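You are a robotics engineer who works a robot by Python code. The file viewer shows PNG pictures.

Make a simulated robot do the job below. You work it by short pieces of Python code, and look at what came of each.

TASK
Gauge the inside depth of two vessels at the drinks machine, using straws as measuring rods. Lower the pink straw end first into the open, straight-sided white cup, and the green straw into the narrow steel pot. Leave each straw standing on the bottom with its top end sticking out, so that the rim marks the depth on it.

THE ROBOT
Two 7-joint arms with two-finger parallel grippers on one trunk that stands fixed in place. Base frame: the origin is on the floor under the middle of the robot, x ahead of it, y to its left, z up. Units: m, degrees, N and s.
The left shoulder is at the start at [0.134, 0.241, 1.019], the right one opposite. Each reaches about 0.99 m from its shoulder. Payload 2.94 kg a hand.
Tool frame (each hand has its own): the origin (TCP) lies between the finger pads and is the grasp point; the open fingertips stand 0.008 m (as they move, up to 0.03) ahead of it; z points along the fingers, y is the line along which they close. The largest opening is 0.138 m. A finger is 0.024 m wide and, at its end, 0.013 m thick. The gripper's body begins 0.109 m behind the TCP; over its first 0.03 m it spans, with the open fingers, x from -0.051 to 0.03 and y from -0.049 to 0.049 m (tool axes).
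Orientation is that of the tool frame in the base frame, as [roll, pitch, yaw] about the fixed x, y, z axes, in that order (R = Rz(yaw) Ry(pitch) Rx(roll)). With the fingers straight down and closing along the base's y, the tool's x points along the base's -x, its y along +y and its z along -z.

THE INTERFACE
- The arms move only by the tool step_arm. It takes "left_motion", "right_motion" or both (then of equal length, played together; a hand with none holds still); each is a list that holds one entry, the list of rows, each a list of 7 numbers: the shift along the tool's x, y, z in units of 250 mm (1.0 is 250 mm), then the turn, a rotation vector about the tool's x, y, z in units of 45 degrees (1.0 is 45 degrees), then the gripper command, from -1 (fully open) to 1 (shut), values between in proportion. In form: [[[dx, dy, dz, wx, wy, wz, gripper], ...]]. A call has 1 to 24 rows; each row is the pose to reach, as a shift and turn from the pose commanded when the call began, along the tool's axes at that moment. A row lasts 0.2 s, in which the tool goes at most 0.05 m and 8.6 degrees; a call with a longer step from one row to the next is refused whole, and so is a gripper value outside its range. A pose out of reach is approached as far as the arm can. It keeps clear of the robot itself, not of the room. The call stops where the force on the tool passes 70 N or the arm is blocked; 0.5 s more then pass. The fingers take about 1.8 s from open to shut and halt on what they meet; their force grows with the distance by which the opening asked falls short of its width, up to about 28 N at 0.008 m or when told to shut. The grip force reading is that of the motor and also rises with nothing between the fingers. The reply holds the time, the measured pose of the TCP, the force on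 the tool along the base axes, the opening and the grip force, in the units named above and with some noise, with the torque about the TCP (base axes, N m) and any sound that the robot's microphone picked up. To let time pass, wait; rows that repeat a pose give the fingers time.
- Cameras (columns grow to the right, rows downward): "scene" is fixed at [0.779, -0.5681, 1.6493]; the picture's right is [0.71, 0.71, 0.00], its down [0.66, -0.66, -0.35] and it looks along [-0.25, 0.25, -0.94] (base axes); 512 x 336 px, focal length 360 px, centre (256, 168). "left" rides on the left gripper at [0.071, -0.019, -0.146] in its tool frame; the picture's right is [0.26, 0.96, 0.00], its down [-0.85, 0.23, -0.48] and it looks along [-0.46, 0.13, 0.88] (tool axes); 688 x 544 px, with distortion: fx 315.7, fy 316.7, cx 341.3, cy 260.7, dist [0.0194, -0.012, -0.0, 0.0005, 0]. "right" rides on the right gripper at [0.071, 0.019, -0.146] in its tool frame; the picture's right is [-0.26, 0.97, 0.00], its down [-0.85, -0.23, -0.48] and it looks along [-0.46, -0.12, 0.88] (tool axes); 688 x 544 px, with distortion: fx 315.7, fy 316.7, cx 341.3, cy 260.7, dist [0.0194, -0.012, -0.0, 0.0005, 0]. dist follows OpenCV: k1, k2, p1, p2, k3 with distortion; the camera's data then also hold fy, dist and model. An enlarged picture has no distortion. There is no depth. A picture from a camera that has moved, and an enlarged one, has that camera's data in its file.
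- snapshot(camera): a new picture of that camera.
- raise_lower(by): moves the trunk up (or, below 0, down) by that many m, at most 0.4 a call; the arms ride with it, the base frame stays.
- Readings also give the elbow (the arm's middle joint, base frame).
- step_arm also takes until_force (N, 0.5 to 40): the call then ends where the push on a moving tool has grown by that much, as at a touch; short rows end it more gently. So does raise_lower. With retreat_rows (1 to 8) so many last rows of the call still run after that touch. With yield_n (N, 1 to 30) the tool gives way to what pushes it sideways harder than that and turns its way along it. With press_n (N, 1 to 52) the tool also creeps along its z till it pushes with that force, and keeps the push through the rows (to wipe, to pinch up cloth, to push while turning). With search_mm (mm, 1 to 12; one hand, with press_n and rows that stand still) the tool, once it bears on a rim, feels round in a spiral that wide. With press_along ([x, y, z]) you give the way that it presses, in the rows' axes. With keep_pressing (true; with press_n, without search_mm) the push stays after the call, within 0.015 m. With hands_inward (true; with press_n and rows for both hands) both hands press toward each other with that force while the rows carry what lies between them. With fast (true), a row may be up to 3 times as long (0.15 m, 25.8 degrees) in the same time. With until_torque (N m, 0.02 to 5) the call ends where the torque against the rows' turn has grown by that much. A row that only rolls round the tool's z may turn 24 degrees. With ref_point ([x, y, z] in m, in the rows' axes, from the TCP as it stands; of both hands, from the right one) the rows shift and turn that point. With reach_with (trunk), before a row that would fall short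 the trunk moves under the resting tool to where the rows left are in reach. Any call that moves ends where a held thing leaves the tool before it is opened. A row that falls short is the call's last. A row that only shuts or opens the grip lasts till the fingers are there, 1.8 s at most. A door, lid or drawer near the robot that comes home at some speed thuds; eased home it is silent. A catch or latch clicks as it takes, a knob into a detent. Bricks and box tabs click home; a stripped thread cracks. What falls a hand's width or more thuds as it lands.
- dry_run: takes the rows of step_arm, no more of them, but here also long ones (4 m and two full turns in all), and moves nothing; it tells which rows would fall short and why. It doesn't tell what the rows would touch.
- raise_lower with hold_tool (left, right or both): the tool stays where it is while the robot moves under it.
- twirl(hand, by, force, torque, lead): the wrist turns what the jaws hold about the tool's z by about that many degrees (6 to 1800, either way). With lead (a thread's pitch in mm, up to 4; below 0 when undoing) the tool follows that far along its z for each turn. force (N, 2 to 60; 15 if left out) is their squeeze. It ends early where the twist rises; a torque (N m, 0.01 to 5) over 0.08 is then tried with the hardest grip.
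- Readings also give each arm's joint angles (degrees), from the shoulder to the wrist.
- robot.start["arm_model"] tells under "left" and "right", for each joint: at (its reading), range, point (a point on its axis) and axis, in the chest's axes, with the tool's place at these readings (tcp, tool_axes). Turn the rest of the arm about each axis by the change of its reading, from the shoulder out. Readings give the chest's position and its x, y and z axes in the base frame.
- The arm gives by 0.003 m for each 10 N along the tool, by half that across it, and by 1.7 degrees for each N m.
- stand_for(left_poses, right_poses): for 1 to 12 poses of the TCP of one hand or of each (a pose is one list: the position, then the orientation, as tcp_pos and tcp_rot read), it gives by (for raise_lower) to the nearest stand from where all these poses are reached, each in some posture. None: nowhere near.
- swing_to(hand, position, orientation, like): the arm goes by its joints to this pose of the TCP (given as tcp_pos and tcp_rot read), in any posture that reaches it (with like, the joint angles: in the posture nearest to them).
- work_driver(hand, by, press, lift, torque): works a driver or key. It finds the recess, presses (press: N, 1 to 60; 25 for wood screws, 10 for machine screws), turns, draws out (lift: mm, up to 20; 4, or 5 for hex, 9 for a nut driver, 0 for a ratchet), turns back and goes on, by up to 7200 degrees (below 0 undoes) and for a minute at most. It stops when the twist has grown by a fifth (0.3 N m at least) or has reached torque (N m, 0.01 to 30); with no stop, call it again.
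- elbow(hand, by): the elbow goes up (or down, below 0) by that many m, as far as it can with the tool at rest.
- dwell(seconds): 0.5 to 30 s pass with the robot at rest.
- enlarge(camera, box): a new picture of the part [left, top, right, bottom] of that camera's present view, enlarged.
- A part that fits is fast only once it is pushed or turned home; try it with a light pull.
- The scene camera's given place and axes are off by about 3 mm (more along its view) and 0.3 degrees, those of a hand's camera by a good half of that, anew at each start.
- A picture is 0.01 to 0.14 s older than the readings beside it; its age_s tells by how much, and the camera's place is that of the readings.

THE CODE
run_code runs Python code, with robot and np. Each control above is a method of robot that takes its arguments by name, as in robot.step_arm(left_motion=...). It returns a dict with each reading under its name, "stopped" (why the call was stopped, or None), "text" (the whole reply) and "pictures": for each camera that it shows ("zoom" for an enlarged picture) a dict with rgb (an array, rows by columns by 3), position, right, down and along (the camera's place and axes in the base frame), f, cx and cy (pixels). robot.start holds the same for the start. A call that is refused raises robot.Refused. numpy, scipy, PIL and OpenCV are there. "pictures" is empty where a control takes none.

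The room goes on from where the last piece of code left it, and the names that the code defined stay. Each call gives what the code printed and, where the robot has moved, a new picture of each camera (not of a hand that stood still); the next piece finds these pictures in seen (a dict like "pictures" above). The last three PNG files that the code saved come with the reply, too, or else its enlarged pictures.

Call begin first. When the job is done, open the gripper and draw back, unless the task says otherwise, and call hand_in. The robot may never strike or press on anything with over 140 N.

Request:
begin()

```text
The code runs in /workdir/runs/start0.
time: 0.0
left_tcp_pos: [0.5108, -0.0109, 0.9663]
left_tcp_rot: [-179.9, 0.0, -179.9]
left_wrist_force: [-0.1, -0.3, 0.0]
left_torque: [-0.02, 0.0, -0.01]
left_width: 0.1379
left_grasp_force: 0.0
left_joint angles: [104.1, 37.6, -43.6, 115.1, 109.0, -114.9, 105.3]
left_elbow: [0.4985, 0.3131, 1.0701]
right_tcp_pos: [0.4736, -0.487, 1.0052]
right_tcp_rot: [180.0, 0.0, -180.0]
right_wrist_force: [-0.3, -0.4, -0.3]
right_torque: [-0.02, -0.02, 0.0]
right_width: 0.138
right_grasp_force: 0.0
right_joint angles: [43.0, 122.9, -7.9, 113.1, 127.2, -96.9, 27.7]
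right_elbow: [0.1325, -0.5648, 1.1975]
trunk travel left (down, up): [-0.175, 0.559]
chest position: [0.0883, -0.0006, 1.0044]
chest axes: [[0.9696, 0.0001, -0.2446], [0.0, 1.0, 0.0004], [0.2446, -0.0004, 0.9696]]
at 0 s; pictures: scene, right, left
```

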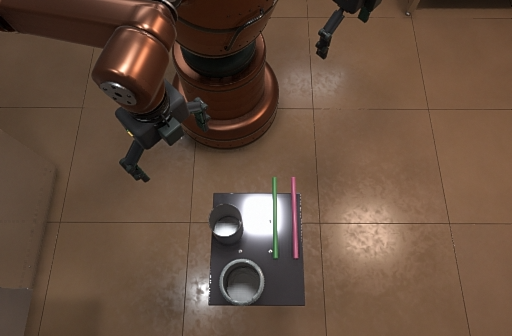

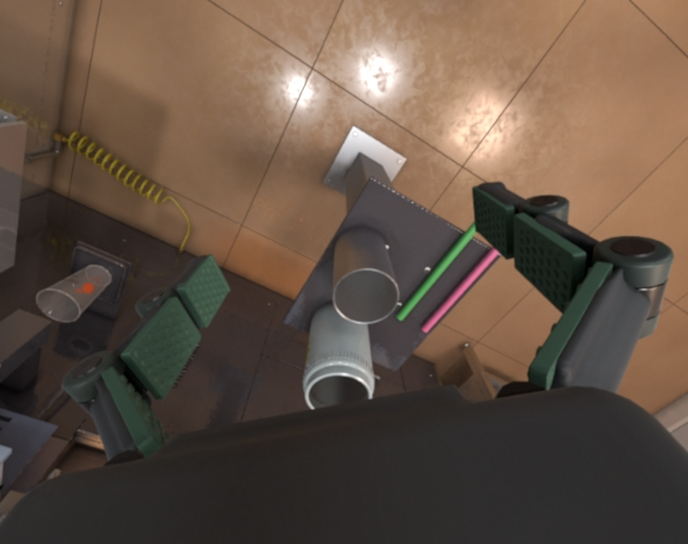

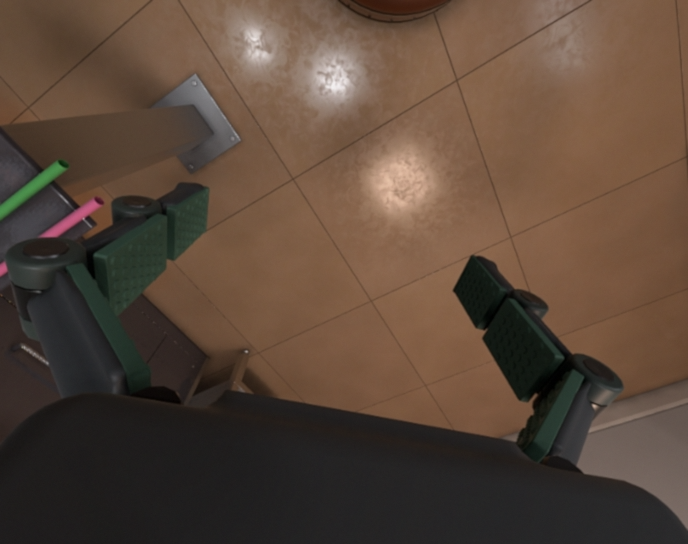

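```python
import json
print(robot.start.keys())
print(robot.start['arm_model'])
for k,v in robot.start['pictures'].items():
    print(k,{a:b for a,b in v.items() if a!='rgb'})
z1=robot.enlarge(camera='scene',box=[180,160,340,320])
print(z1['text'])
print({a:b for a,b in z1['pictures']['zoom'].items() if a!='rgb'}, z1['pictures']['zoom']['rgb'].shape)
z2=robot.enlarge(camera='right',box=[270,160,530,420])
print({a:b for a,b in z2['pictures']['zoom'].items() if a!='rgb'}, z2['pictures']['zoom']['rgb'].shape)
```

```text
dict_keys(['stopped', 'text', 'time', 'left_tcp_pos', 'left_tcp_rot', 'left_wrist_force', 'left_torque', 'left_width', 'left_grasp_force', 'left_joint angles', 'left_elbow', 'right_tcp_pos', 'right_tcp_rot', 'right_wrist_force', 'right_torque', 'right_width', 'right_grasp_force', 'right_joint angles', 'right_elbow', 'trunk travel left (down, up)', 'chest position', 'chest axes', 'pictures', 'arm_model'])
{'left': {'at': [104.09, 37.56, -43.55, 115.1, 109.04, -114.9, 105.33], 'range': [[-66.0, 170.0], [-23.0, 147.0], [-147.0, 147.0], [2.0, 144.0], [-164.0, 164.0], [-115.0, 115.0], [-172.0, 172.0]], 'point': [[0.0195, 0.1754, -0.0001], [0.0407, 0.2413, 0.0259], [0.1428, 0.2711, 0.0619], [0.3829, 0.3139, 0.1631], [0.3727, 0.2134, 0.2183], [0.3552, -0.0094, 0.3159], [0.3686, -0.0094, 0.2626]], 'axis': [[0.0, -0.9555, -0.2951], [-0.2439, -0.2862, 0.9266], [-0.9092, -0.2651, -0.3212], [0.4127, -0.4701, -0.7802], [0.3351, 0.8748, -0.3499], [-0.9353, 0.264, -0.2357], [-0.2443, 0.0002, 0.9697]], 'slides': [False, False, False, False, False, False, False], 'tcp': [0.4179, -0.0095, 0.0667], 'tool_axes': [[-0.9697, -0.0004, -0.2443], [-0.0003, 1.0, -0.0003], [0.2443, -0.0002, -0.9697]]}, 'right': {'at': [42.97, 122.89, -7.94, 113.14, 127.18, -96.94, 27.75], 'range': [[-66.0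, 170.0], [-23.0, 147.0], [-147.0, 147.0], [2.0, 144.0], [-164.0, 164.0], [-115.0, 115.0], [-172.0, 172.0]], 'point': [[0.0195, -0.1745, 0.0001], [0.0344, -0.2467, 0.0057], [0.0136, -0.3434, 0.059], [-0.009, -0.5647, 0.201], [0.0867, -0.537, 0.2585], [0.3095, -0.4862, 0.344], [0.3229, -0.4862, 0.2907]], 'axis': [[-0.0002, -0.9552, 0.2959], [-0.7315, -0.2016, -0.6514], [-0.1848, -0.8609, 0.474], [-0.549, 0.4905, 0.6768], [0.8222, 0.4626, 0.3317], [0.4516, -0.8848, 0.1147], [0.2447, -0.0009, -0.9696]], 'slides': [False, False, False, False, False, False, False], 'tcp': [0.3724, -0.4864, 0.0948], 'tool_axes': [[-0.9696, -0.0004, -0.2447], [-0.0002, 1.0, -0.0009], [0.2447, -0.0009, -0.9696]]}}
scene {'position': array([ 0.779 , -0.5681,  1.6493]), 'right': array([0.7058, 0.7084, 0.    ]), 'down': array([ 0.6641, -0.6616, -0.3482]), 'along': array([-0.2467,  0.2458, -0.9374]), 'f': 360.4, 'cx': 256.0, 'cy': 168.0, 'age_s': 0.122}
right {'position': array([ 0.403 , -0.4689,  1.1501]), 'right': array([ 2.623e-01,  9.650e-01, -9.000e-04]), 'down': array([ 0.8492, -0.2304,  0.4752]), 'along': array([ 0.4583, -0.1254, -0.8799]), 'f': 315.7, 'cx': 341.3, 'cy': 260.7, 'fy': 316.7, 'dist': array([ 0.0194, -0.012 , -0.    ,  0.0005,  0.    ]), 'model': 'radial', 'age_s': 0.033}
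left {'position': array([ 0.4404, -0.0303,  1.1109]), 'right': array([-0.2635,  0.9647,  0.0014]), 'down': array([0.8485, 0.231 , 0.4761]), 'along': array([ 0.4591,  0.1267, -0.8793]), 'f': 315.7, 'cx': 341.3, 'cy': 260.7, 'fy': 316.7, 'dist': array([ 0.0194, -0.012 , -0.    ,  0.0005,  0.    ]), 'model': 'radial', 'age_s': 0.018}
2.10 times; it has an f, cx and cy of its own
{'position': array([ 0.779 , -0.5681,  1.6493]), 'right': array([0.7058, 0.7084, 0.    ]), 'down': array([ 0.6641, -0.6616, -0.3482]), 'along': array([-0.2467,  0.2458, -0.9374]), 'f': 756.9, 'cx': 247.6, 'cy': 16.8, 'age_s': 0.122} (336, 512, 3)
{'position': array([ 0.403 , -0.4689,  1.1501]), 'right': array([ 2.623e-01,  9.650e-01, -9.000e-04]), 'down': array([ 0.8492, -0.2304,  0.4752]), 'along': array([ 0.4583, -0.1254, -0.8799]), 'f': 662.0, 'cx': 222.0, 'cy': 210.0, 'age_s': 0.033} (541, 688, 3)
at 0 s; pictures: 002_zoom.png, 003_zoom.png
```

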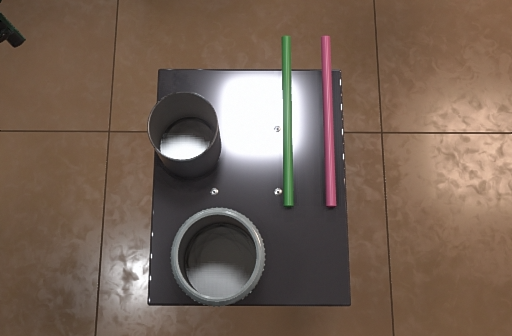

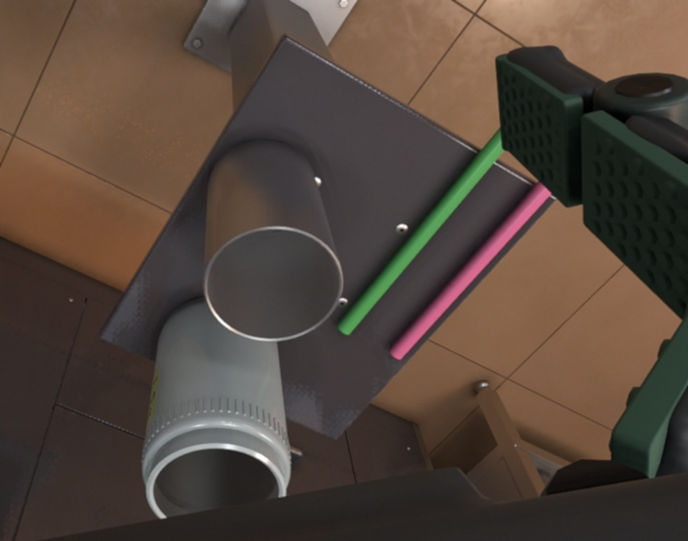

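```python
from PIL import Image
def save(p,name,s=1):
    im=Image.fromarray(p['rgb'])
    if s!=1: im=im.resize((int(im.width*s),int(im.height*s)),Image.LANCZOS)
    im.save(name)
z=robot.enlarge(camera='right',box=[0,200,200,400]); save(z['pictures']['zoom'],'a.png')
z=robot.enlarge(camera='scene',box=[196,195,276,315]); save(z['pictures']['zoom'],'b.png',2)
z=robot.enlarge(camera='right',box=[280,280,420,420]); save(z['pictures']['zoom'],'c.png')
```

```text
at 0 s; pictures: a.png, b.png, c.png
```

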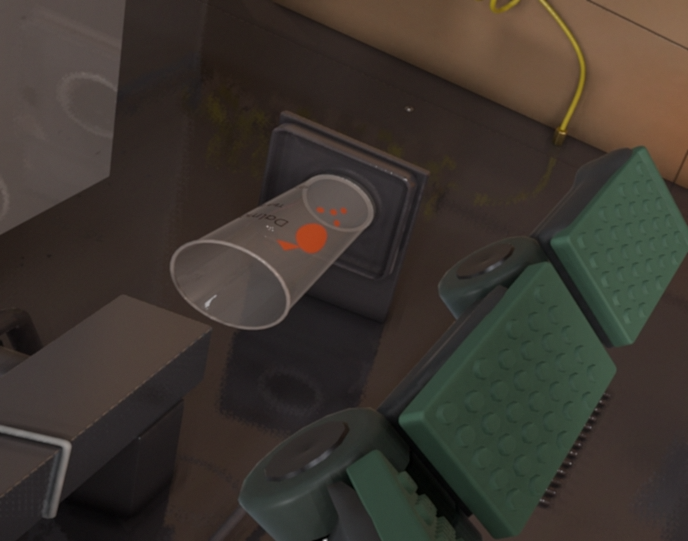

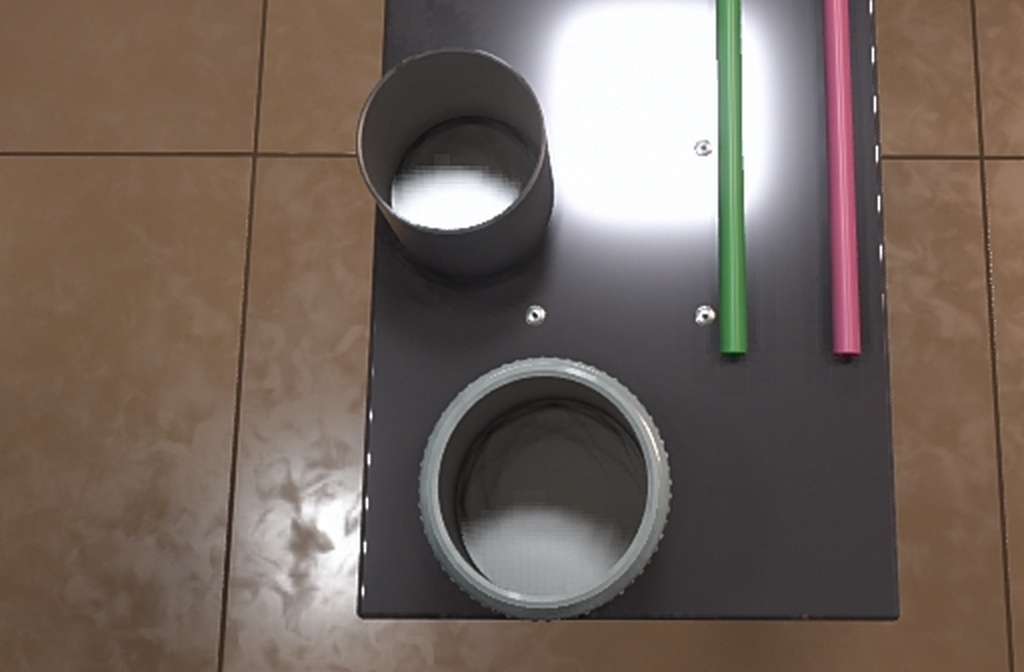

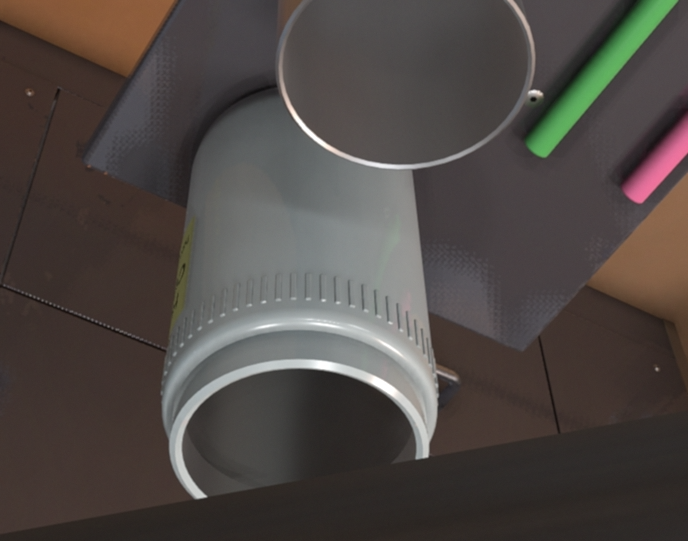

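```python
import cv2
from scipy.spatial.transform import Rotation as Rot
np.set_printoptions(precision=4,suppress=True,linewidth=150)
def ray(p,u,v):
    if 'dist' in p and p.get('dist') is not None:
        K=np.array([[p['f'],0,p['cx']],[0,p.get('fy',p['f']),p['cy']],[0,0,1.]])
        x,y=cv2.undistortPoints(np.array([[[u,v]]],float),K,np.array(p['dist'],float))[0,0]
    else:
        x=(u-p['cx'])/p['f']; y=(v-p['cy'])/p.get('fy',p['f'])
    d=np.array(p['along'])+x*np.array(p['right'])+y*np.array(p['down'])
    return np.array(p['position']),d/np.linalg.norm(d)
def tri(*obs):
    A=np.zeros((3,3));b=np.zeros(3);rs=[]
    for p,u,v in obs:
        o,d=ray(p,u,v);M=np.eye(3)-np.outer(d,d);A+=M;b+=M@o;rs.append((o,M))
    X=np.linalg.solve(A,b)
    return X,[round(float(np.linalg.norm(M@(X-o))),4) for o,M in rs]
def onz(p,u,v,z):
    o,d=ray(p,u,v);return o+d*(z-o[2])/d[2]
def proj(p,X):
    X=np.atleast_2d(X)-np.array(p['position'])
    c=np.stack([X@p['right'],X@p['down'],X@p['along']],1)
    x=c[:,0]/c[:,2];y=c[:,1]/c[:,2]
    if 'dist' in p and p.get('dist') is not None:
        k1,k2,p1,p2,k3=p['dist'];r2=x*x+y*y;g=1+k1*r2+k2*r2*r2+k3*r2**3
        x,y=x*g+2*p1*x*y+p2*(r2+2*x*x),y*g+p1*(r2+2*y*y)+2*p2*x*y
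    return np.stack([x*p['f']+p['cx'],y*p.get('fy',p['f'])+p['cy']],1)
S=z1['pictures']['zoom'];R0=z2['pictures']['zoom']
for n,a,b in [('c1',(158,69),(284,36)),('c2',(341,70),(556,198)),('c3',(350,305),(336,437)),('c4',(149,304),(102,338)),('green end',(289,206),(345,329)),('pink end',(331,206),(397,355)),('pot rim',(183,126),(274,283)),('cup rim',(218,256),(216,487)),('screw',(277,129),(402,228)),('screw',(278,191),(343,301))]:
    print(n,*tri((S,*a),(R0,*b)))
L0=robot.start['pictures']['left']
print('green top',*tri((S,286,36),(L0,63,165)))
print('pink top',*tri((S,326,36),(L0,99,202)))
```

```text
c1 [ 0.5094 -0.4582  0.7384] [0.0003, 0.0003]
c2 [ 0.6718 -0.2968  0.7347] [0.0012, 0.0012]
c3 [ 0.8661 -0.4912  0.7322] [0.0, 0.0]
c4 [ 0.7052 -0.6509  0.7357] [0.0006, 0.0006]
green end [ 0.7417 -0.4625  0.7421] [0.0, 0.0]
pink end [ 0.7764 -0.4277  0.7439] [0.0003, 0.0003]
pot rim [ 0.6087 -0.4957  0.8528] [0.0001, 0.0001]
cup rim [ 0.7312 -0.5618  0.8746] [0.0004, 0.0004]
screw [ 0.6673 -0.4063  0.7354] [0.0001, 0.0001]
screw [ 0.7201 -0.4588  0.7354] [0.0003, 0.0003]
green top [ 0.5949 -0.3137  0.744 ] [0.0018, 0.0018]
pink top [ 0.6302 -0.278   0.7441] [0.0014, 0.0014]
at 0 s; pictures: none, as the robot has not moved
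```

```python
state={'r':robot.start}
grip={'left':-1.0,'right':-1.0}
def E(rpy): return Rot.from_euler('xyz',rpy,degrees=True).as_matrix()
def rpy(R): return Rot.from_matrix(R).as_euler('xyz',degrees=True)
def pose(h):
    r=state['r'];return np.array(r[h+'_tcp_pos']),E(r[h+'_tcp_rot'])
def g_of(w): return float(np.clip(1-2*w/0.138,-1,1))
def show(r,h):
    print(h,'pos',np.round(r[h+'_tcp_pos'],4),'rot',r[h+'_tcp_rot'],'F',r[h+'_wrist_force'],'w',r[h+'_width'],'gf',r[h+'_grasp_force'],'q',r[h+'_joint angles'],'elb',r[h+'_elbow'],'stopped',r['stopped'])
def rows_to(h,p,R,g,step=0.03,astep=6,n=None,start=None):
    p0,R0_=start if start is not None else pose(h)
    d=R0_.T@(np.array(p)-p0); w=Rot.from_matrix(R0_.T@R).as_rotvec(degrees=True)
    if n is None: n=int(max(1,np.ceil(np.linalg.norm(d)/step),np.ceil(np.linalg.norm(w)/astep)))
    return [[*map(float,d*(i/n)/0.25),*map(float,w*(i/n)/45),g] for i in range(1,n+1)]
def move(h,p,R=None,g=None,step=0.03,astep=6,verbose=True,**kw):
    if R is None: R=pose(h)[1]
    if g is None: g=grip[h]
    grip[h]=g
    for it in range(8):
        rows=rows_to(h,p,R,g,step,astep)
        last=len(rows)<=24
        r=robot.step_arm(**{h+'_motion':[rows[:24]]},**kw); state['r']=r
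        if last or r['stopped']: break
    if verbose: show(r,h)
    return r
def dry(h,p,R,n=12):
    r=robot.dry_run(**{h+'_motion':[rows_to(h,p,R,grip[h],n=n)]}); print(r['text']); return r
def setgrip(h,w,n=3):
    g=g_of(w);grip[h]=g
    r=robot.step_arm(**{h+'_motion':[[[0,0,0,0,0,0,g]]*n]});state['r']=r;show(r,h);return r
def frame(z,x):
    z=np.array(z,float);z/=np.linalg.norm(z);x=np.array(x,float);x-=z*(x@z);x/=np.linalg.norm(x)
    return np.stack([x,np.cross(z,x),z],1)
def Rz(a): return E([0,0,a])
def Ry(a): return E([0,a,0])
p,R=pose('right')
Rl=Rz(-35)@Ry(-25)@R
dry('right',[0.50,-0.487,1.06],Rl)
```

```text
every row is in reach
at 0 s; pictures: scene
```

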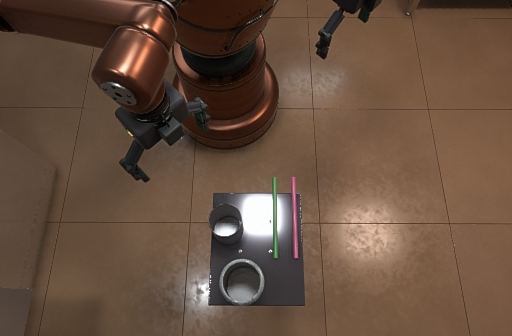

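```python
r=move('right',[0.50,-0.487,1.06],Rl)
```

```text
right pos [ 0.5    -0.4865  1.0603] rot [179.9, 24.9, 144.9] F [0.1, -0.4, 0.2] w 0.138 gf 0.0 q [53.7, 133.0, -14.5, 125.6, 114.2, -81.6, 68.2] elb [0.0715, -0.5374, 1.235] stopped None
at 2 s; pictures: scene, right
```

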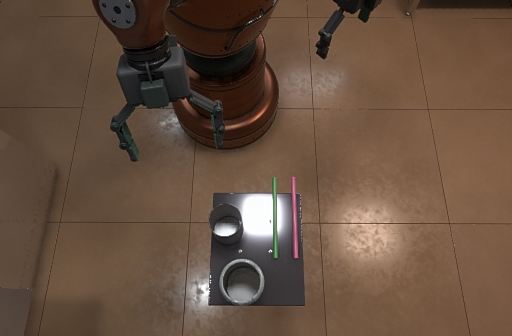

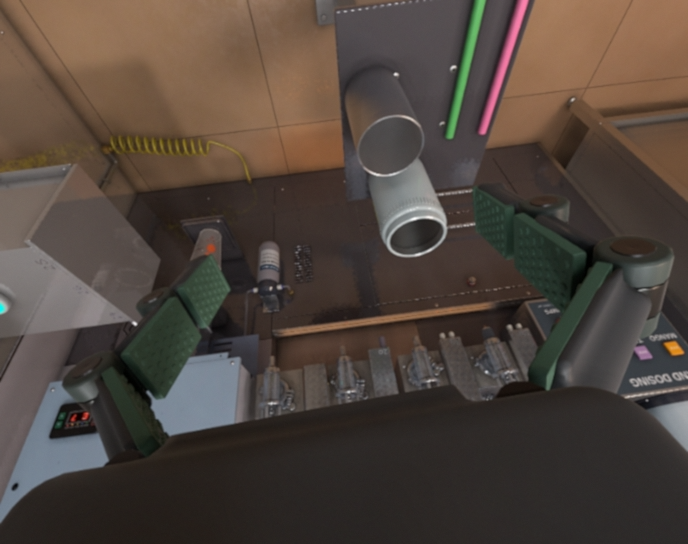

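```python
R1=seen['right']
Image.fromarray(R1['rgb'][::-1,::-1]).resize((1376,1088),Image.LANCZOS).save('a.png')
z=robot.enlarge(camera='right',box=[320,50,520,270]); R1z=z['pictures']['zoom']; save(R1z,'b.png')
print({a:b for a,b in R1z.items() if a!='rgb'})
```

```text
{'position': array([ 0.4091, -0.3997,  1.1604]), 'right': array([0.7479, 0.6545, 0.111 ]), 'down': array([ 0.3346, -0.516 ,  0.7886]), 'along': array([ 0.5733, -0.5527, -0.6048]), 'f': 784.1, 'cx': 149.7, 'cy': 518.4, 'age_s': 0.046}
at 2 s; pictures: a.png, b.png
```

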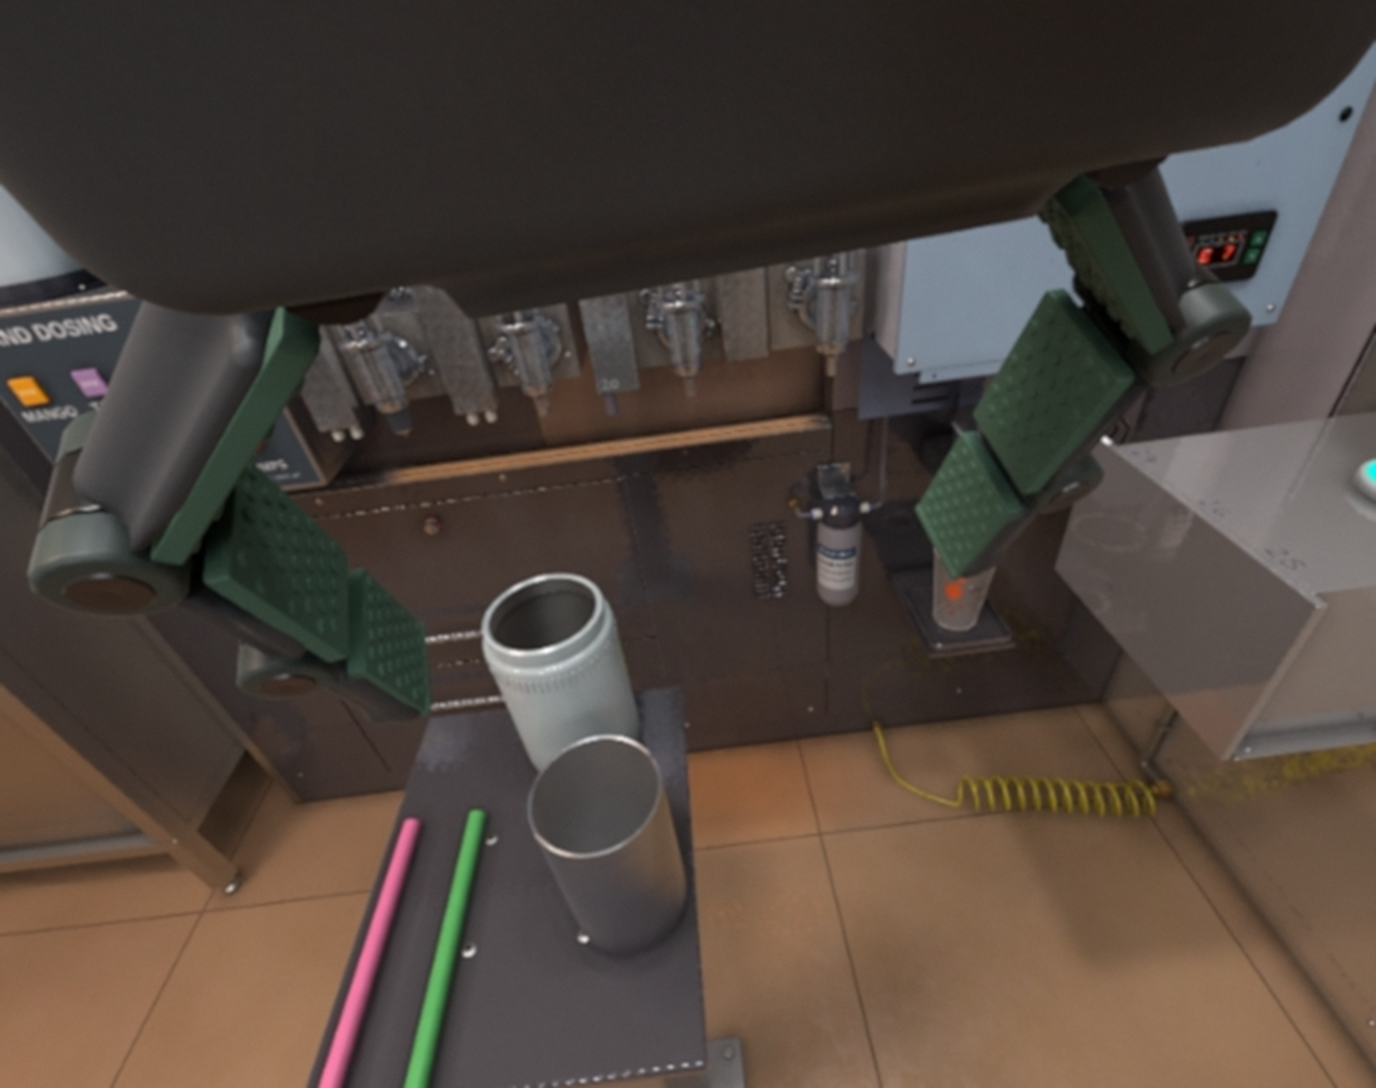

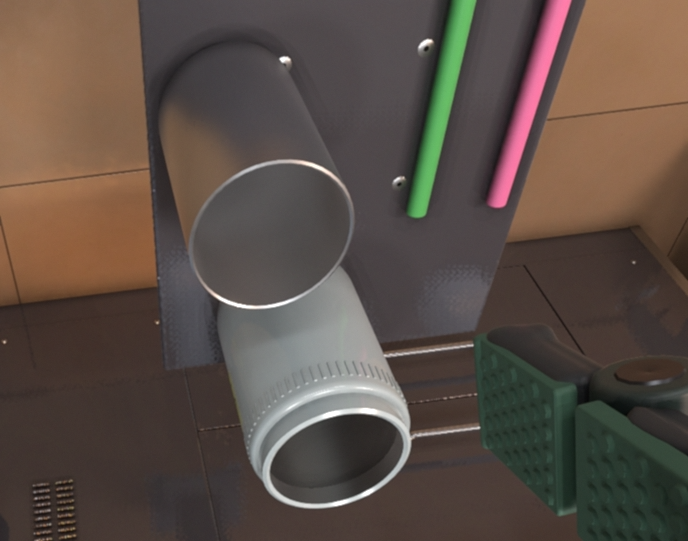

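```python
print('pot',*tri((S,183.5,126),(R0,274,283),(R1z,272,233.5)))
print('cup',*tri((S,218,256),(R0,216,487),(R1z,336.5,458)))
print('green far',*tri((S,289,206),(R0,345,329),(R1z,416,213)))
print('pink far',*tri((S,331,206),(R0,397,355),(R1z,496,203)))
d=np.array([0.7764-0.6302,-0.4277+0.278,0]);d/=np.linalg.norm(d);print(d)
up=np.array([0,0,1.])
def Rpick(t,dd=d,s=-1):
    t=np.radians(t);return frame(dd*np.cos(t)-up*np.sin(t),s*(up*np.cos(t)+dd*np.sin(t)))
pk=np.array([0.6302,-0.278,0.741]);gr=np.array([0.5949,-0.3137,0.741])
for t in (0,15,30,45):
  for s in (-1,1):
    Rp=Rpick(t,s=s)
    r=robot.stand_for(right_poses=[[*map(float,pk),*map(float,rpy(Rp))],[*map(float,gr),*map(float,rpy(Rp))]])
    print(t,s,r['text'])
for t in (0,15,30,45):
    print(t);dry('right',pk,Rpick(t))
```

```text
pot [ 0.6094 -0.4946  0.8516] [0.0008, 0.0014, 0.002]
cup [ 0.7319 -0.5609  0.8748] [0.0007, 0.0015, 0.0022]
green far [ 0.7419 -0.4622  0.7423] [0.0004, 0.0004, 0.0008]
pink far [ 0.7766 -0.4273  0.7434] [0.0007, 0.0003, 0.0008]
[ 0.6987 -0.7154  0.    ]
solution.py:74: UserWarning: Gimbal lock detected. Setting third angle to zero since it is not possible to uniquely determine all angles.
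0 -1 by: 0.0
0 1 by: 0.0
15 -1 by: 0.0
15 1 by: 0.0
30 -1 by: 0.0
30 1 by: 0.0
45 -1 by: 0.0
45 1 by: 0.0
0
right hand would fall short: row 3, 4, 5, 6, 7, 8, 9, 10, 11, 12 (row 3: joint 2, 4 at its end (1 is at the shoulder); short by 0.01 m and 2.0 degrees; another posture of the arm reaches the last pose; with reach_with the robot looks for a place from which the rows are in reach)
15
right hand would fall short: row 5, 6, 7, 8, 10, 11, 12 (row 5: joint 1, 4 at its end (1 is at the shoulder); short by 0.012 m and 2.0 degrees; another posture of the arm reaches the last pose; with reach_with the robot looks for a place from which the rows are in reach)
30
right hand would fall short: row 10, 11, 12 (row 10: joint 1, 2 at its end (1 is at the shoulder); short by 0.007 m and 1.0 degrees; another posture of the arm reaches the last pose; with reach_with the robot looks for a place from which the rows are in reach)
45
every row is in reach
at 2 s; pictures: scene
```

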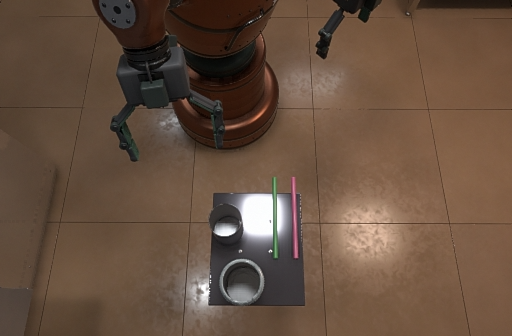

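```python
import warnings; warnings.filterwarnings('ignore')
from scipy.optimize import least_squares
AM=robot.start['arm_model']
def chest():
    r=state['r'];return np.array(r['chest position']),np.array(r['chest axes']).T
def fk(h,q,pts=False):
    m=AM[h];Rr=np.eye(3);t=np.zeros(3);P=[]
    for i in range(7):
        a=np.array(m['axis'][i]);a/=np.linalg.norm(a);c=np.array(m['point'][i])
        P.append(Rr@c+t)
        Ri=Rot.from_rotvec(a*np.radians(q[i]-m['at'][i])).as_matrix()
        t=t+Rr@(c-Ri@c);Rr=Rr@Ri
    cp,cR=chest()
    p=cp+cR@(Rr@np.array(m['tcp'])+t);Rm=cR@Rr@np.array(m['tool_axes']).T
    if pts: return p,Rm,np.array([cp+cR@x for x in P])
    return p,Rm
q=state['r']['right_joint angles'];p,Rm=fk('right',q);print(p,rpy(Rm),pose('right')[0],state['r']['right_tcp_rot'])
def ik(h,p,R,q0,wm=0.02):
    rg=np.array(AM[h]['range']);mid=rg.mean(1);half=(rg[:,1]-rg[:,0])/2
    def f(q):
        pp,RR=fk(h,q)
        return np.r_[(pp-p)*100,Rot.from_matrix(RR@R.T).as_rotvec()*20,wm*10*((q-mid)/half)**3]
    s=least_squares(f,np.clip(q0,rg[:,0]+1,rg[:,1]-1),bounds=(rg[:,0],rg[:,1]),max_nfev=60)
    pp,RR,P=fk(h,s.x,True)
    return s.x,np.linalg.norm(pp-p),np.degrees(np.linalg.norm(Rot.from_matrix(RR@R.T).as_rotvec())),np.min(np.minimum(s.x-rg[:,0],rg[:,1]-s.x)),P[3]
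cup=np.array([0.7319,-0.5609,0.875]);pot=np.array([0.6094,-0.4946,0.852])
def Rfin(t,yaw): # yaw: horizontal direction in which the tool points
    h=np.array([np.cos(np.radians(yaw)),np.sin(np.radians(yaw)),0]);t=np.radians(t)
    return frame(-up*np.cos(t)+h*np.sin(t),h*np.cos(t)+up*np.sin(t))
for t in (20,30,45):
    for nm,pp in (('pk',pk),('gr',gr)):
        o=ik('right',pp,Rpick(t),np.array(q));print(t,nm,np.round(o[0]),np.round(o[1:4],3),o[4])
    for yaw in (135,90,60,30,0,-45,-90,-135):
        for zz in (0.93,1.09):
            o=ik('right',np.r_[cup[:2],zz],Rfin(t,yaw),np.array(q[:6]+[100 if yaw>20 else -100]));print('  ',t,yaw,zz,np.round(o[0]),np.round(o[1:4],3),o[4])
```

```text
[ 0.4986 -0.4867  1.0594] [179.9086  24.9055 145.0324] [ 0.5    -0.4865  1.0603] [179.9, 24.9, 144.9]
20 pk [-66. 147.  51. 135.  27. -89. 148.] [ 0.047 17.25   0.   ] [ 0.3677 -0.4789  1.1152]
20 gr [-66. 147.  47. 139.  26. -95. 153.] [ 0.035 12.748  0.   ] [ 0.3669 -0.4805  1.1135]
   20 135 0.93 [ 107.   58.  -70.   20.   97. -115.   34.] [0.018 6.241 0.   ] [ 0.4506 -0.4251  1.1032]
   20 135 1.09 [ -57.  147.  100.   35.  104. -112.   46.] [ 0.058 19.654  0.   ] [ 0.3577 -0.4582  1.1723]
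   20 90 0.93 [ 103.   62.  -54.   21.   93. -112.   78.] [0.002 0.695 2.743] [ 0.4367 -0.4489  1.0983]
   20 90 1.09 [ -59.  147.  107.   30.  105. -108.   88.] [ 0.037 12.971  0.   ] [ 0.3582 -0.4594  1.1699]
   20 60 0.93 [103.  81. -76.  55. 117. -92. 121.] [ 0.     0.004 22.871] [ 0.3497 -0.5337  1.1137]
   20 60 1.09 [ -58.  147.  107.   29.  104. -105.  116.] [0.02  6.961 0.   ] [ 0.3576 -0.459   1.1714]
   20 30 0.93 [105.  89. -81.  74. 112. -79. 158.] [ 0.     0.005 13.927] [ 0.3033 -0.5594  1.1246]
   20 30 1.09 [ -56.  147.  101.   31.  104. -101.  145.] [0.004 1.348 0.   ] [ 0.356  -0.4571  1.1765]
   20 0 0.93 [  87.   90.  -57.   85.   94.  -83. -162.] [0.    0.007 9.802] [ 0.2948 -0.5733  1.0893]
   20 0 1.09 [ 120.   84.  -77.   66.   99.  -96. -170.] [0.    0.01  2.431] [ 0.3251 -0.5278  1.1703]
   20 -45 0.93 [ 107.   87.  -84.   87.   88.  -85. -111.] [ 0.     0.003 29.702] [ 0.3175 -0.551   1.1259]
   20 -45 1.09 [ -42.  146.   66.   52.  106.  -92. -130.] [0.    0.021 0.511] [ 0.3347 -0.452   1.2117]
   20 -90 0.93 [111.  76. -91.  73.  89. -98. -71.] [ 0.     0.007 17.128] [ 0.3763 -0.5047  1.1332]
   20 -90 1.09 [ -54.  147.   89.   54.   87. -105.  -84.] [0.019 6.726 0.   ] [ 0.3553 -0.456   1.179 ]
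   20 -135 0.93 [ 114.   58. -103.   39.  102. -107.  -45.] [0.    0.008 8.409] [ 0.4468 -0.4187  1.1284]
   20 -135 1.09 [ -55.  147.   90.   52.   90. -110.  -42.] [ 0.045 15.486  0.   ] [ 0.3562 -0.4566  1.1769]
30 pk [-66. 147.  56. 134.  35. -86. 146.] [ 0.035 12.718  0.   ] [ 0.3684 -0.4774  1.1169]
30 gr [-66. 147.  51. 137.  34. -91. 151.] [0.022 7.889 0.   ] [ 0.3678 -0.4789  1.1152]
   30 135 0.93 [ 108.   60.  -85.   21.  113. -115.   35.] [ 0.034 12.088  0.   ] [ 0.4456 -0.4314  1.108 ]
   30 135 1.09 [ -58.  147.  101.   33.  108. -115.   47.] [ 0.073 24.654  0.   ] [ 0.3588 -0.4591  1.1693]
   30 90 0.93 [  99.   63.  -42.   20.   91. -114.   79.] [0.01  3.494 0.622] [ 0.4284 -0.4638  1.0884]
   30 90 1.09 [ 120.   67.  -70.   21.  110. -115.   85.] [ 0.029 10.305  0.   ] [ 0.4005 -0.4542  1.1783]
   30 60 0.93 [ 95.  83. -64.  54. 120. -91. 118.] [ 0.     0.004 23.93 ] [ 0.3368 -0.5485  1.0929]
   30 60 1.09 [ 116.   67.  -49.   20.   92. -113.  111.] [0.005 1.541 1.719] [ 0.4012 -0.458   1.1714]
   30 30 0.93 [ 97.  95. -73.  80. 115. -70. 157.] [ 0.     0.005 15.289] [ 0.2673 -0.5793  1.1136]
   30 30 1.09 [-45. 139.  71.  42. 130. -87. 145.] [0.    0.018 7.792] [ 0.3105 -0.4901  1.1964]
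   30 0 0.93 [  80.   97.  -55.   95.   92.  -69. -158.] [ 0.     0.006 13.824] [ 0.2506 -0.5904  1.0936]
   30 0 1.09 [ 111.   92.  -67.   80.   96.  -87. -164.] [0.    0.008 7.644] [ 0.2849 -0.5606  1.147 ]
   30 -45 0.93 [ 102.   90.  -81.   98.   76.  -82. -103.] [ 0.     0.002 33.362] [ 0.2968 -0.565   1.1176]
   30 -45 1.09 [ -34.  140.   58.   71.   99.  -83. -119.] [0.    0.01  7.323] [ 0.2942 -0.4837  1.221 ]
   30 -90 0.93 [ 117.   74. -102.   79.   85.  -96.  -66.] [ 0.     0.003 18.711] [ 0.3785 -0.4957  1.1486]
   30 -90 1.09 [ -55.  147.   87.   60.   80. -106.  -81.] [0.016 5.818 0.   ] [ 0.3566 -0.4569  1.1758]
   30 -135 0.93 [ 110.   47.  -99.   21.   90. -112.  -54.] [0.001 0.449 2.555] [ 0.4841 -0.3583  1.0892]
   30 -135 1.09 [ -56.  147.   88.   57.   85. -113.  -41.] [ 0.054 18.493  0.   ] [ 0.3575 -0.4575  1.1735]
45 pk [  95.   64.  -99.  133.   46. -101.  141.] [ 0.     0.006 10.813] [ 0.4263 -0.4764  1.0406]
45 gr [-66. 147.  59. 134.  48. -86. 145.] [0.003 1.143 0.   ] [ 0.3688 -0.4764  1.1181]
   45 135 0.93 [ 110.   62. -101.   23.  133. -115.   37.] [ 0.057 21.196  0.   ] [ 0.4365 -0.4434  1.1128]
   45 135 1.09 [ -56.  147.   89.   28.  126. -115.   49.] [ 0.091 33.348  0.   ] [ 0.358  -0.4579  1.1722]
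   45 90 0.93 [  94.   66.  -35.   20.  102. -115.   82.] [0.022 7.561 0.   ] [ 0.4128 -0.4869  1.0734]
   45 90 1.09 [ 114.   72.  -61.   21.  119. -115.   90.] [ 0.037 13.48   0.   ] [ 0.3866 -0.4821  1.1589]
   45 60 0.93 [ 77.  82. -37.  52. 122. -92. 115.] [ 0.     0.004 23.209] [ 0.3242 -0.5644  1.0473]
   45 60 1.09 [ 110.   70.  -30.   20.   93. -113.  112.] [0.002 0.824 2.205] [ 0.3898 -0.4835  1.1501]
   45 30 0.93 [ 74. 102. -54.  86. 124. -54. 150.] [ 0.     0.004 21.852] [ 0.2209 -0.5976  1.0999]
   45 30 1.09 [ 98.  97. -55.  73. 117. -76. 156.] [ 0.     0.004 15.749] [ 0.2546 -0.5799  1.1272]
   45 0 0.93 [  60.  106.  -45.  106.   84.  -45. -149.] [ 0.     0.006 22.958] [ 0.1936 -0.6016  1.1058]
   45 0 1.09 [  88.  101.  -48.   95.   92.  -69. -158.] [ 0.     0.006 13.792] [ 0.2256 -0.5905  1.1214]
   45 -45 0.93 [ 75.  90. -55. 109.  53. -85. -95.] [ 0.     0.002 30.07 ] [ 0.283  -0.5838  1.062 ]
   45 -45 1.09 [ -26.  134.   49.   91.   82.  -75. -103.] [ 0.     0.005 13.466] [ 0.2572 -0.5117  1.2195]
   45 -90 0.93 [ 117.   72. -108.   85.   75.  -99.  -58.] [ 0.     0.003 15.606] [ 0.3906 -0.4838  1.1481]
   45 -90 1.09 [ -57.  147.   85.   68.   68. -108.  -77.] [0.014 5.089 0.   ] [ 0.3599 -0.4594  1.1668]
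   45 -135 0.93 [ 108.   42. -111.   21.   89. -114.  -55.] [0.009 3.145 0.642] [ 0.4948 -0.3341  1.0679]
   45 -135 1.09 [ -55.  147.   81.   64.   80. -115.  -43.] [ 0.065 23.685  0.   ] [ 0.3573 -0.4577  1.1736]
at 2 s; pictures: none, as the robot has not moved
```

```python
pl,Rl0=pose('left')
Rll=Rz(-60)@Ry(-15)@Rl0
print(Rll@np.array([-0.46,0.13,0.88]))
o=ik('left',np.array([0.62,0.16,0.93]),Rll,np.array(state['r']['left_joint angles']));print(o)
dry('left',[0.62,0.16,0.93],Rll)
```

```text
[ 0.4486 -0.5153 -0.7322]
(array([110.4071,  75.4666, -71.2212, 118.3742, 109.5882, -79.4005,   9.1052]), np.float64(2.175870708385312e-05), np.float64(0.004291294017043756), np.float64(25.62581313498046), array([0.3747, 0.5036, 1.1391]))
every row is in reach
at 2 s; pictures: scene
```

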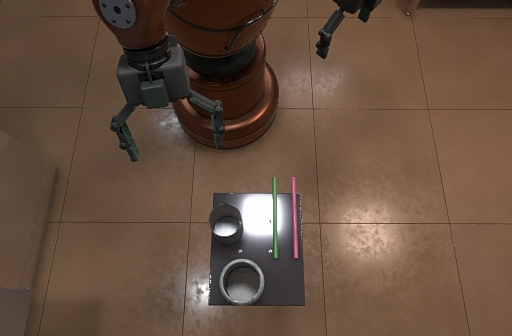

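```python
r=move('left',[0.62,0.16,0.93],Rll)
r=setgrip('right',0.028)
Rp=Rpick(45)
dry('right',[0.57,-0.25,0.93],Rp)
```

```text
left pos [0.6203 0.1607 0.9304] rot [179.8, 14.9, 119.8] F [-0.6, -0.6, 0.1] w 0.1379 gf 0.2 q [92.2, 69.5, -47.2, 118.4, 103.0, -92.4, 12.4] elb [0.3987, 0.5029, 1.0669] stopped None
right pos [ 0.5002 -0.4865  1.0602] rot [179.8, 24.8, 145.1] F [0.2, -0.1, -0.1] w 0.0281 gf 0.1 q [53.5, 132.8, -14.5, 125.5, 114.1, -81.6, 68.1] elb [0.076, -0.5371, 1.2339] stopped None
every row is in reach
at 7 s; pictures: scene, right, left
```

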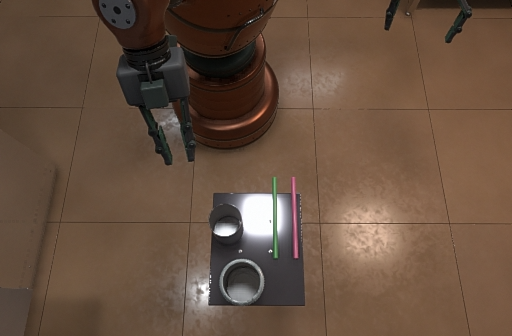

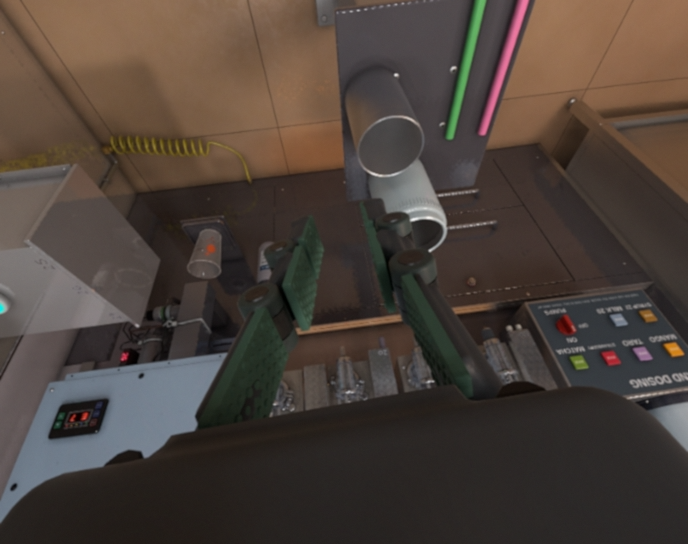

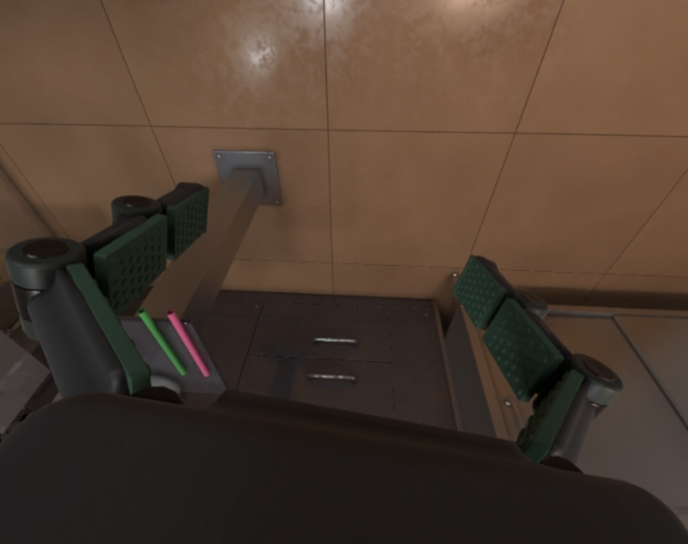

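```python
z=robot.enlarge(camera='right',box=[260,180,440,340]); Z=z['pictures']['zoom']
p,R=pose('right')
im=Z['rgb'].copy()
for y in (-0.014,0.014):
    for zz in (-0.01,0,0.01,0.02,0.03):
        for x in (0.012,-0.012):
            u,v=proj(Z,p+R@np.array([x,y,zz]))[0]
            cv2.circle(im,(int(round(u)),int(round(v))),2,(255,255,0) if zz else (255,0,0),-1)
Image.fromarray(im).save('a.png')
r=move('right',[0.57,-0.25,0.93],Rp)
```

```text
right pos [ 0.57   -0.2515  0.9278] rot [-179.8, 45.3, 134.1] F [0.3, 0.3, 0.3] w 0.0281 gf 0.0 q [-47.9, 147.0, 77.6, 137.0, 79.1, -100.4, 137.3] elb [0.3424, -0.4524, 1.2018] stopped None
at 10 s; pictures: scene, right, a.png
```

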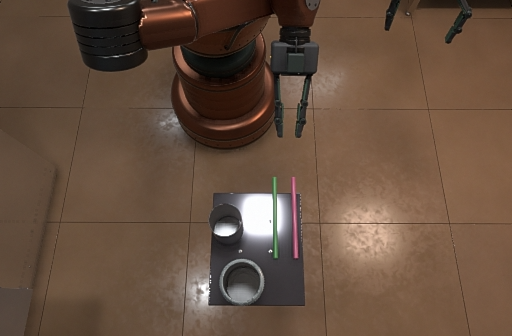

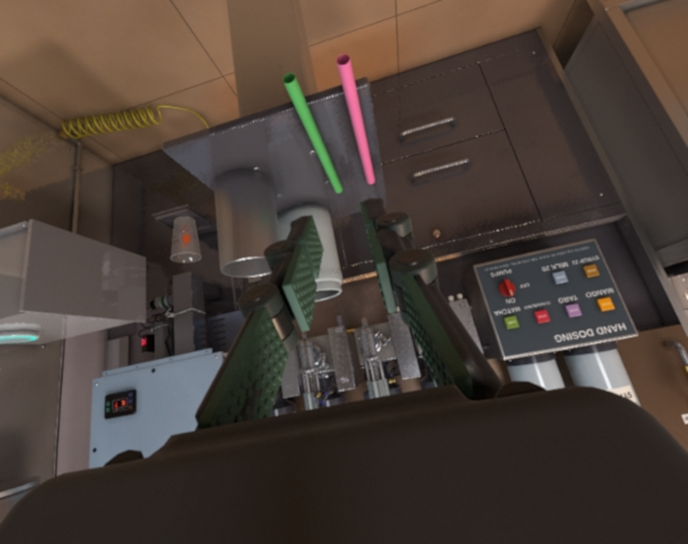

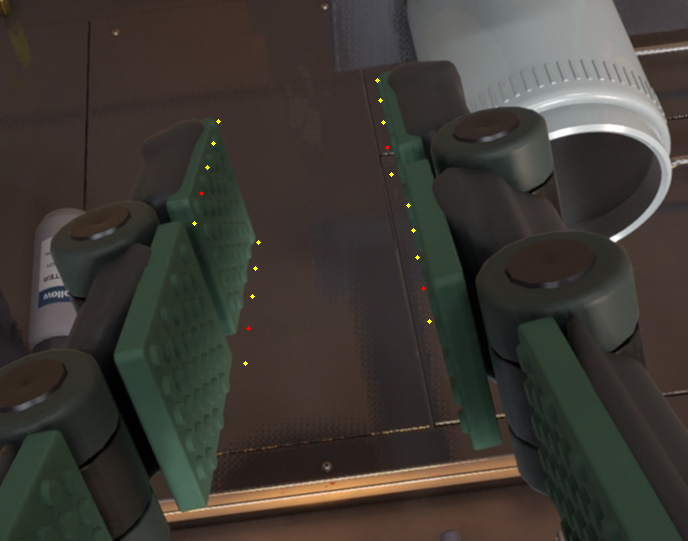

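```python
z=robot.enlarge(camera='right',box=[240,40,420,210]); R2z=z['pictures']['zoom']; save(R2z,'a.png')
qn=np.array(state['r']['right_joint angles'])
tgt=np.array([0.56,-0.33,1.0])
o=ik('right',tgt,Rp,np.array([95,64,-99,133,46,-101,141.]));print(o)
qB=o[0]
for s in np.linspace(0,1,9):
    p_,R_,P_=fk('right',qn+(qB-qn)*s,True);print(round(s,2),p_,R_[:,2],P_[3])
for nm,pp in (('pk',pk),('gr',gr)):
  for back in (0,0.05,0.1):
    o=ik('right',pp-Rp[:,2]*back,Rp,np.array([95,64,-99,133,46,-101,141.]));print(nm,back,np.round(o[0]),np.round(o[1:4],3),o[4])
```

```text
(array([ 110.2296,   84.5996,  -68.2117,  144.    ,   80.9428, -115.    ,  123.0419]), np.float64(0.002592996291381643), np.float64(0.8861508963728242), np.float64(1.4210854715202004e-14), array([ 0.3238, -0.5376,  1.1494]))
0.0 [ 0.5698 -0.2504  0.9285] [ 0.4917 -0.5137 -0.7031] [ 0.3441 -0.4504  1.2021]
0.12 [ 0.5651 -0.348   0.9982] [ 0.4703 -0.6628 -0.5826] [ 0.276  -0.4807  1.2411]
0.25 [ 0.538  -0.431   1.0411] [ 0.4008 -0.7358 -0.5458] [ 0.2118 -0.516   1.2436]
0.38 [ 0.5092 -0.4876  1.047 ] [ 0.3384 -0.7352 -0.5873] [ 0.1681 -0.5513  1.2161]
0.5 [ 0.4972 -0.5091  1.0252] [ 0.3132 -0.6764 -0.6666] [ 0.1555 -0.5802  1.1725]
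0.62 [ 0.5069 -0.4936  0.996 ] [ 0.3252 -0.5892 -0.7396] [ 0.176  -0.5962  1.1305]
0.75 [ 0.5294 -0.4482  0.978 ] [ 0.3607 -0.5122 -0.7795] [ 0.2218 -0.5949  1.1067]
0.88 [ 0.5509 -0.3877  0.9797] [ 0.4122 -0.4795 -0.7747] [ 0.2773 -0.5747  1.1122]
1.0 [ 0.5624 -0.3298  1.0011] [ 0.4809 -0.5071 -0.7152] [ 0.3238 -0.5376  1.1494]
pk 0 [  96.   64. -101.  133.   46. -100.  142.] [ 0.     0.006 11.264] [ 0.4256 -0.4736  1.0477]
pk 0.05 [ 107.   62. -106.  138.   54. -100.  148.] [0.    0.008 5.96 ] [ 0.4353 -0.4483  1.1001]
pk 0.1 [ 118.   59. -110.  142.   64.  -99.  154.] [0.    0.011 1.883] [ 0.4372 -0.4176  1.1534]
gr 0 [  90.   71.  -97.  140.   41. -102.  140.] [0.    0.006 4.458] [ 0.3901 -0.5135  1.0346]
gr 0.05 [  81.   67.  -81.  144.   45. -115.  138.] [0.002 0.461 0.   ] [ 0.3954 -0.5083  0.9976]
gr 0.1 [  98.   64.  -88.  144.   63. -115.  147.] [0.016 4.64  0.   ] [ 0.428  -0.4681  1.0635]
at 10 s; pictures: a.png
```

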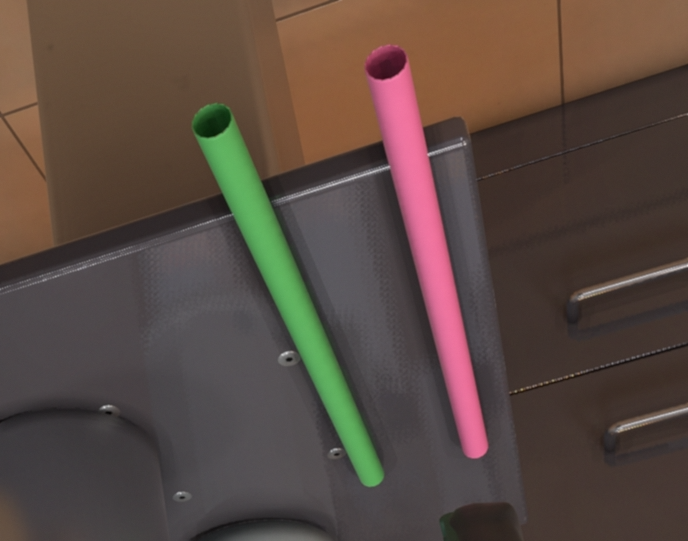

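```python
print('green near',*tri((S,286,36),(R2z,212,121)))
print('pink near',*tri((S,326,36),(R2z,386,63)))
print('green far',*tri((S,289,206),(R0,345,329),(R1z,416,213),(R2z,372,477)))
print('pink far',*tri((S,331,206),(R0,397,355),(R1z,496,203),(R2z,476,449)))
print('screw',*tri((S,277,129),(R0,402,228),(R1z,426,47),(R2z,289,358)))
print('screw',*tri((S,278,191),(R0,343,301),(R1z,399,183),(R2z,336,453)))
r=robot.raise_lower(by=0.12);state['r']=r;print(r['text'])
for nm,pp in (('pk',pk),('gr',gr)):
  for back in (0,0.05,0.1):
    o=ik('right',pp-Rp[:,2]*back,Rp,np.array([95,64,-99,133,46,-101,141.]));print(nm,back,np.round(o[0]),np.round(o[1:4],3),o[4])
for v in (cup,pot):
  for yaw in (60,45,30):
    for zz in (0.93,1.09):
        o=ik('right',np.r_[v[:2],zz],Rfin(45,yaw),np.array([98,97,-55,73,117,-76,156.]));print('  ',yaw,zz,np.round(o[0]),np.round(o[1:4],3),o[4])
```

```text
green near [ 0.5944 -0.3128  0.7412] [0.0019, 0.0019]
pink near [ 0.6296 -0.2773  0.7418] [0.0012, 0.0012]
green far [ 0.7433 -0.4618  0.7405] [0.0017, 0.0007, 0.0005, 0.0018]
pink far [ 0.7783 -0.4266  0.7412] [0.0021, 0.0008, 0.0001, 0.0021]
screw [ 0.6692 -0.405   0.7334] [0.0022, 0.0011, 0.001, 0.0021]
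screw [ 0.722  -0.458   0.7339] [0.002, 0.0012, 0.001, 0.0022]
time: 12.6
left_tcp_pos: [0.6206, 0.1607, 1.0513]
left_tcp_rot: [179.9, 14.9, 119.9]
left_wrist_force: [-0.3, 0.1, -0.9]
left_torque: [0.02, -0.02, 0.03]
left_width: 0.1379
left_grasp_force: 0.1
left_joint angles: [80.8, 58.8, -40.1, 109.6, 96.1, -100.1, 8.4]
left_elbow: [0.3845, 0.4761, 1.1446]
right_tcp_pos: [0.5407, -0.2517, 1.098]
right_tcp_rot: [173.8, 49.1, 129.8]
right_wrist_force: [1.0, -0.5, -0.1]
right_torque: [-0.01, 0.01, 0.02]
right_width: 0.0281
right_grasp_force: 0.2
right_joint angles: [-57.9, 146.7, 86.9, 136.0, 76.2, -105.5, 135.1]
right_elbow: [0.298, -0.4622, 1.316]
trunk travel left (down, up): [-0.295, 0.439]
chest position: [0.0464, 0.0007, 1.1242]
chest axes: [[0.9921, 0.0, -0.1258], [0.0, 1.0, 0.0], [0.1258, 0.0, 0.9921]]
the right hand was carried 0.031 m aside
pk 0 [ 64.  52. -86. 114.  27. -99. 130.] [ 0.     0.004 15.915] [ 0.3696 -0.4638  1.0175]
pk 0.05 [  76.   53.  -96.  122.   36. -101.  140.] [ 0.     0.005 13.926] [ 0.3974 -0.4491  1.0765]
pk 0.1 [  88.   51. -104.  128.   45. -102.  149.] [ 0.     0.006 13.35 ] [ 0.4185 -0.4237  1.1344]
gr 0 [  55.   57.  -80.  120.   21. -101.  127.] [ 0.     0.005 13.886] [ 0.3267 -0.5009  0.9978]
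gr 0.05 [  69.   59.  -92.  129.   30. -104.  138.] [ 0.     0.005 11.159] [ 0.3616 -0.49    1.059 ]
gr 0.1 [  82.   58. -102.  136.   40. -105.  148.] [0.    0.007 8.404] [ 0.3907 -0.466   1.1189]
   60 0.93 [ 69.  65. -29.  33. 108. -91. 103.] [ 0.     0.008 23.653] [ 0.3434 -0.518   1.1111]
   60 1.09 [  89.   64.  -24.   20.   92. -104.  106.] [ 0.002  0.836 10.612] [ 0.3688 -0.4838  1.2078]
   45 0.93 [ 52.  75. -27.  62. 112. -72. 127.] [ 0.     0.001 43.326] [ 0.2649 -0.5726  1.0929]
   45 1.09 [ 75.  81. -42.  57. 118. -81. 132.] [ 0.     0.002 33.694] [ 0.2796 -0.5625  1.1858]
   30 0.93 [ 55.  87. -47.  79. 117. -48. 146.] [ 0.     0.004 25.715] [ 0.2227 -0.5939  1.1473]
   30 1.09 [ 80.  92. -60.  75. 120. -62. 151.] [ 0.     0.004 21.491] [ 0.2272 -0.582   1.2189]
   60 0.93 [ 29.  90. -17.  89. 128. -68. 121.] [ 0.     0.007 35.814] [ 0.1634 -0.6124  1.1297]
   60 1.09 [ 46.  95. -17.  84. 131. -81. 130.] [ 0.     0.003 33.156] [ 0.1749 -0.6051  1.1846]
   45 0.93 [ 17.  98. -12. 100. 127. -49. 136.] [ 0.     0.001 36.15 ] [ 0.1279 -0.6159  1.1698]
   45 1.09 [ 71. 109. -54.  97. 136. -60. 139.] [ 0.     0.002 27.598] [ 0.1252 -0.598   1.2516]
   30 0.93 [ 46. 109. -53. 113. 120. -27. 157.] [ 0.     0.009 15.245] [ 0.1178 -0.6022  1.2395]
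   30 1.09 [ 38. 116. -26. 107. 130. -45. 159.] [ 0.     0.006 13.298] [ 0.0946 -0.5861  1.2842]
at 13 s; pictures: scene, right, left
```

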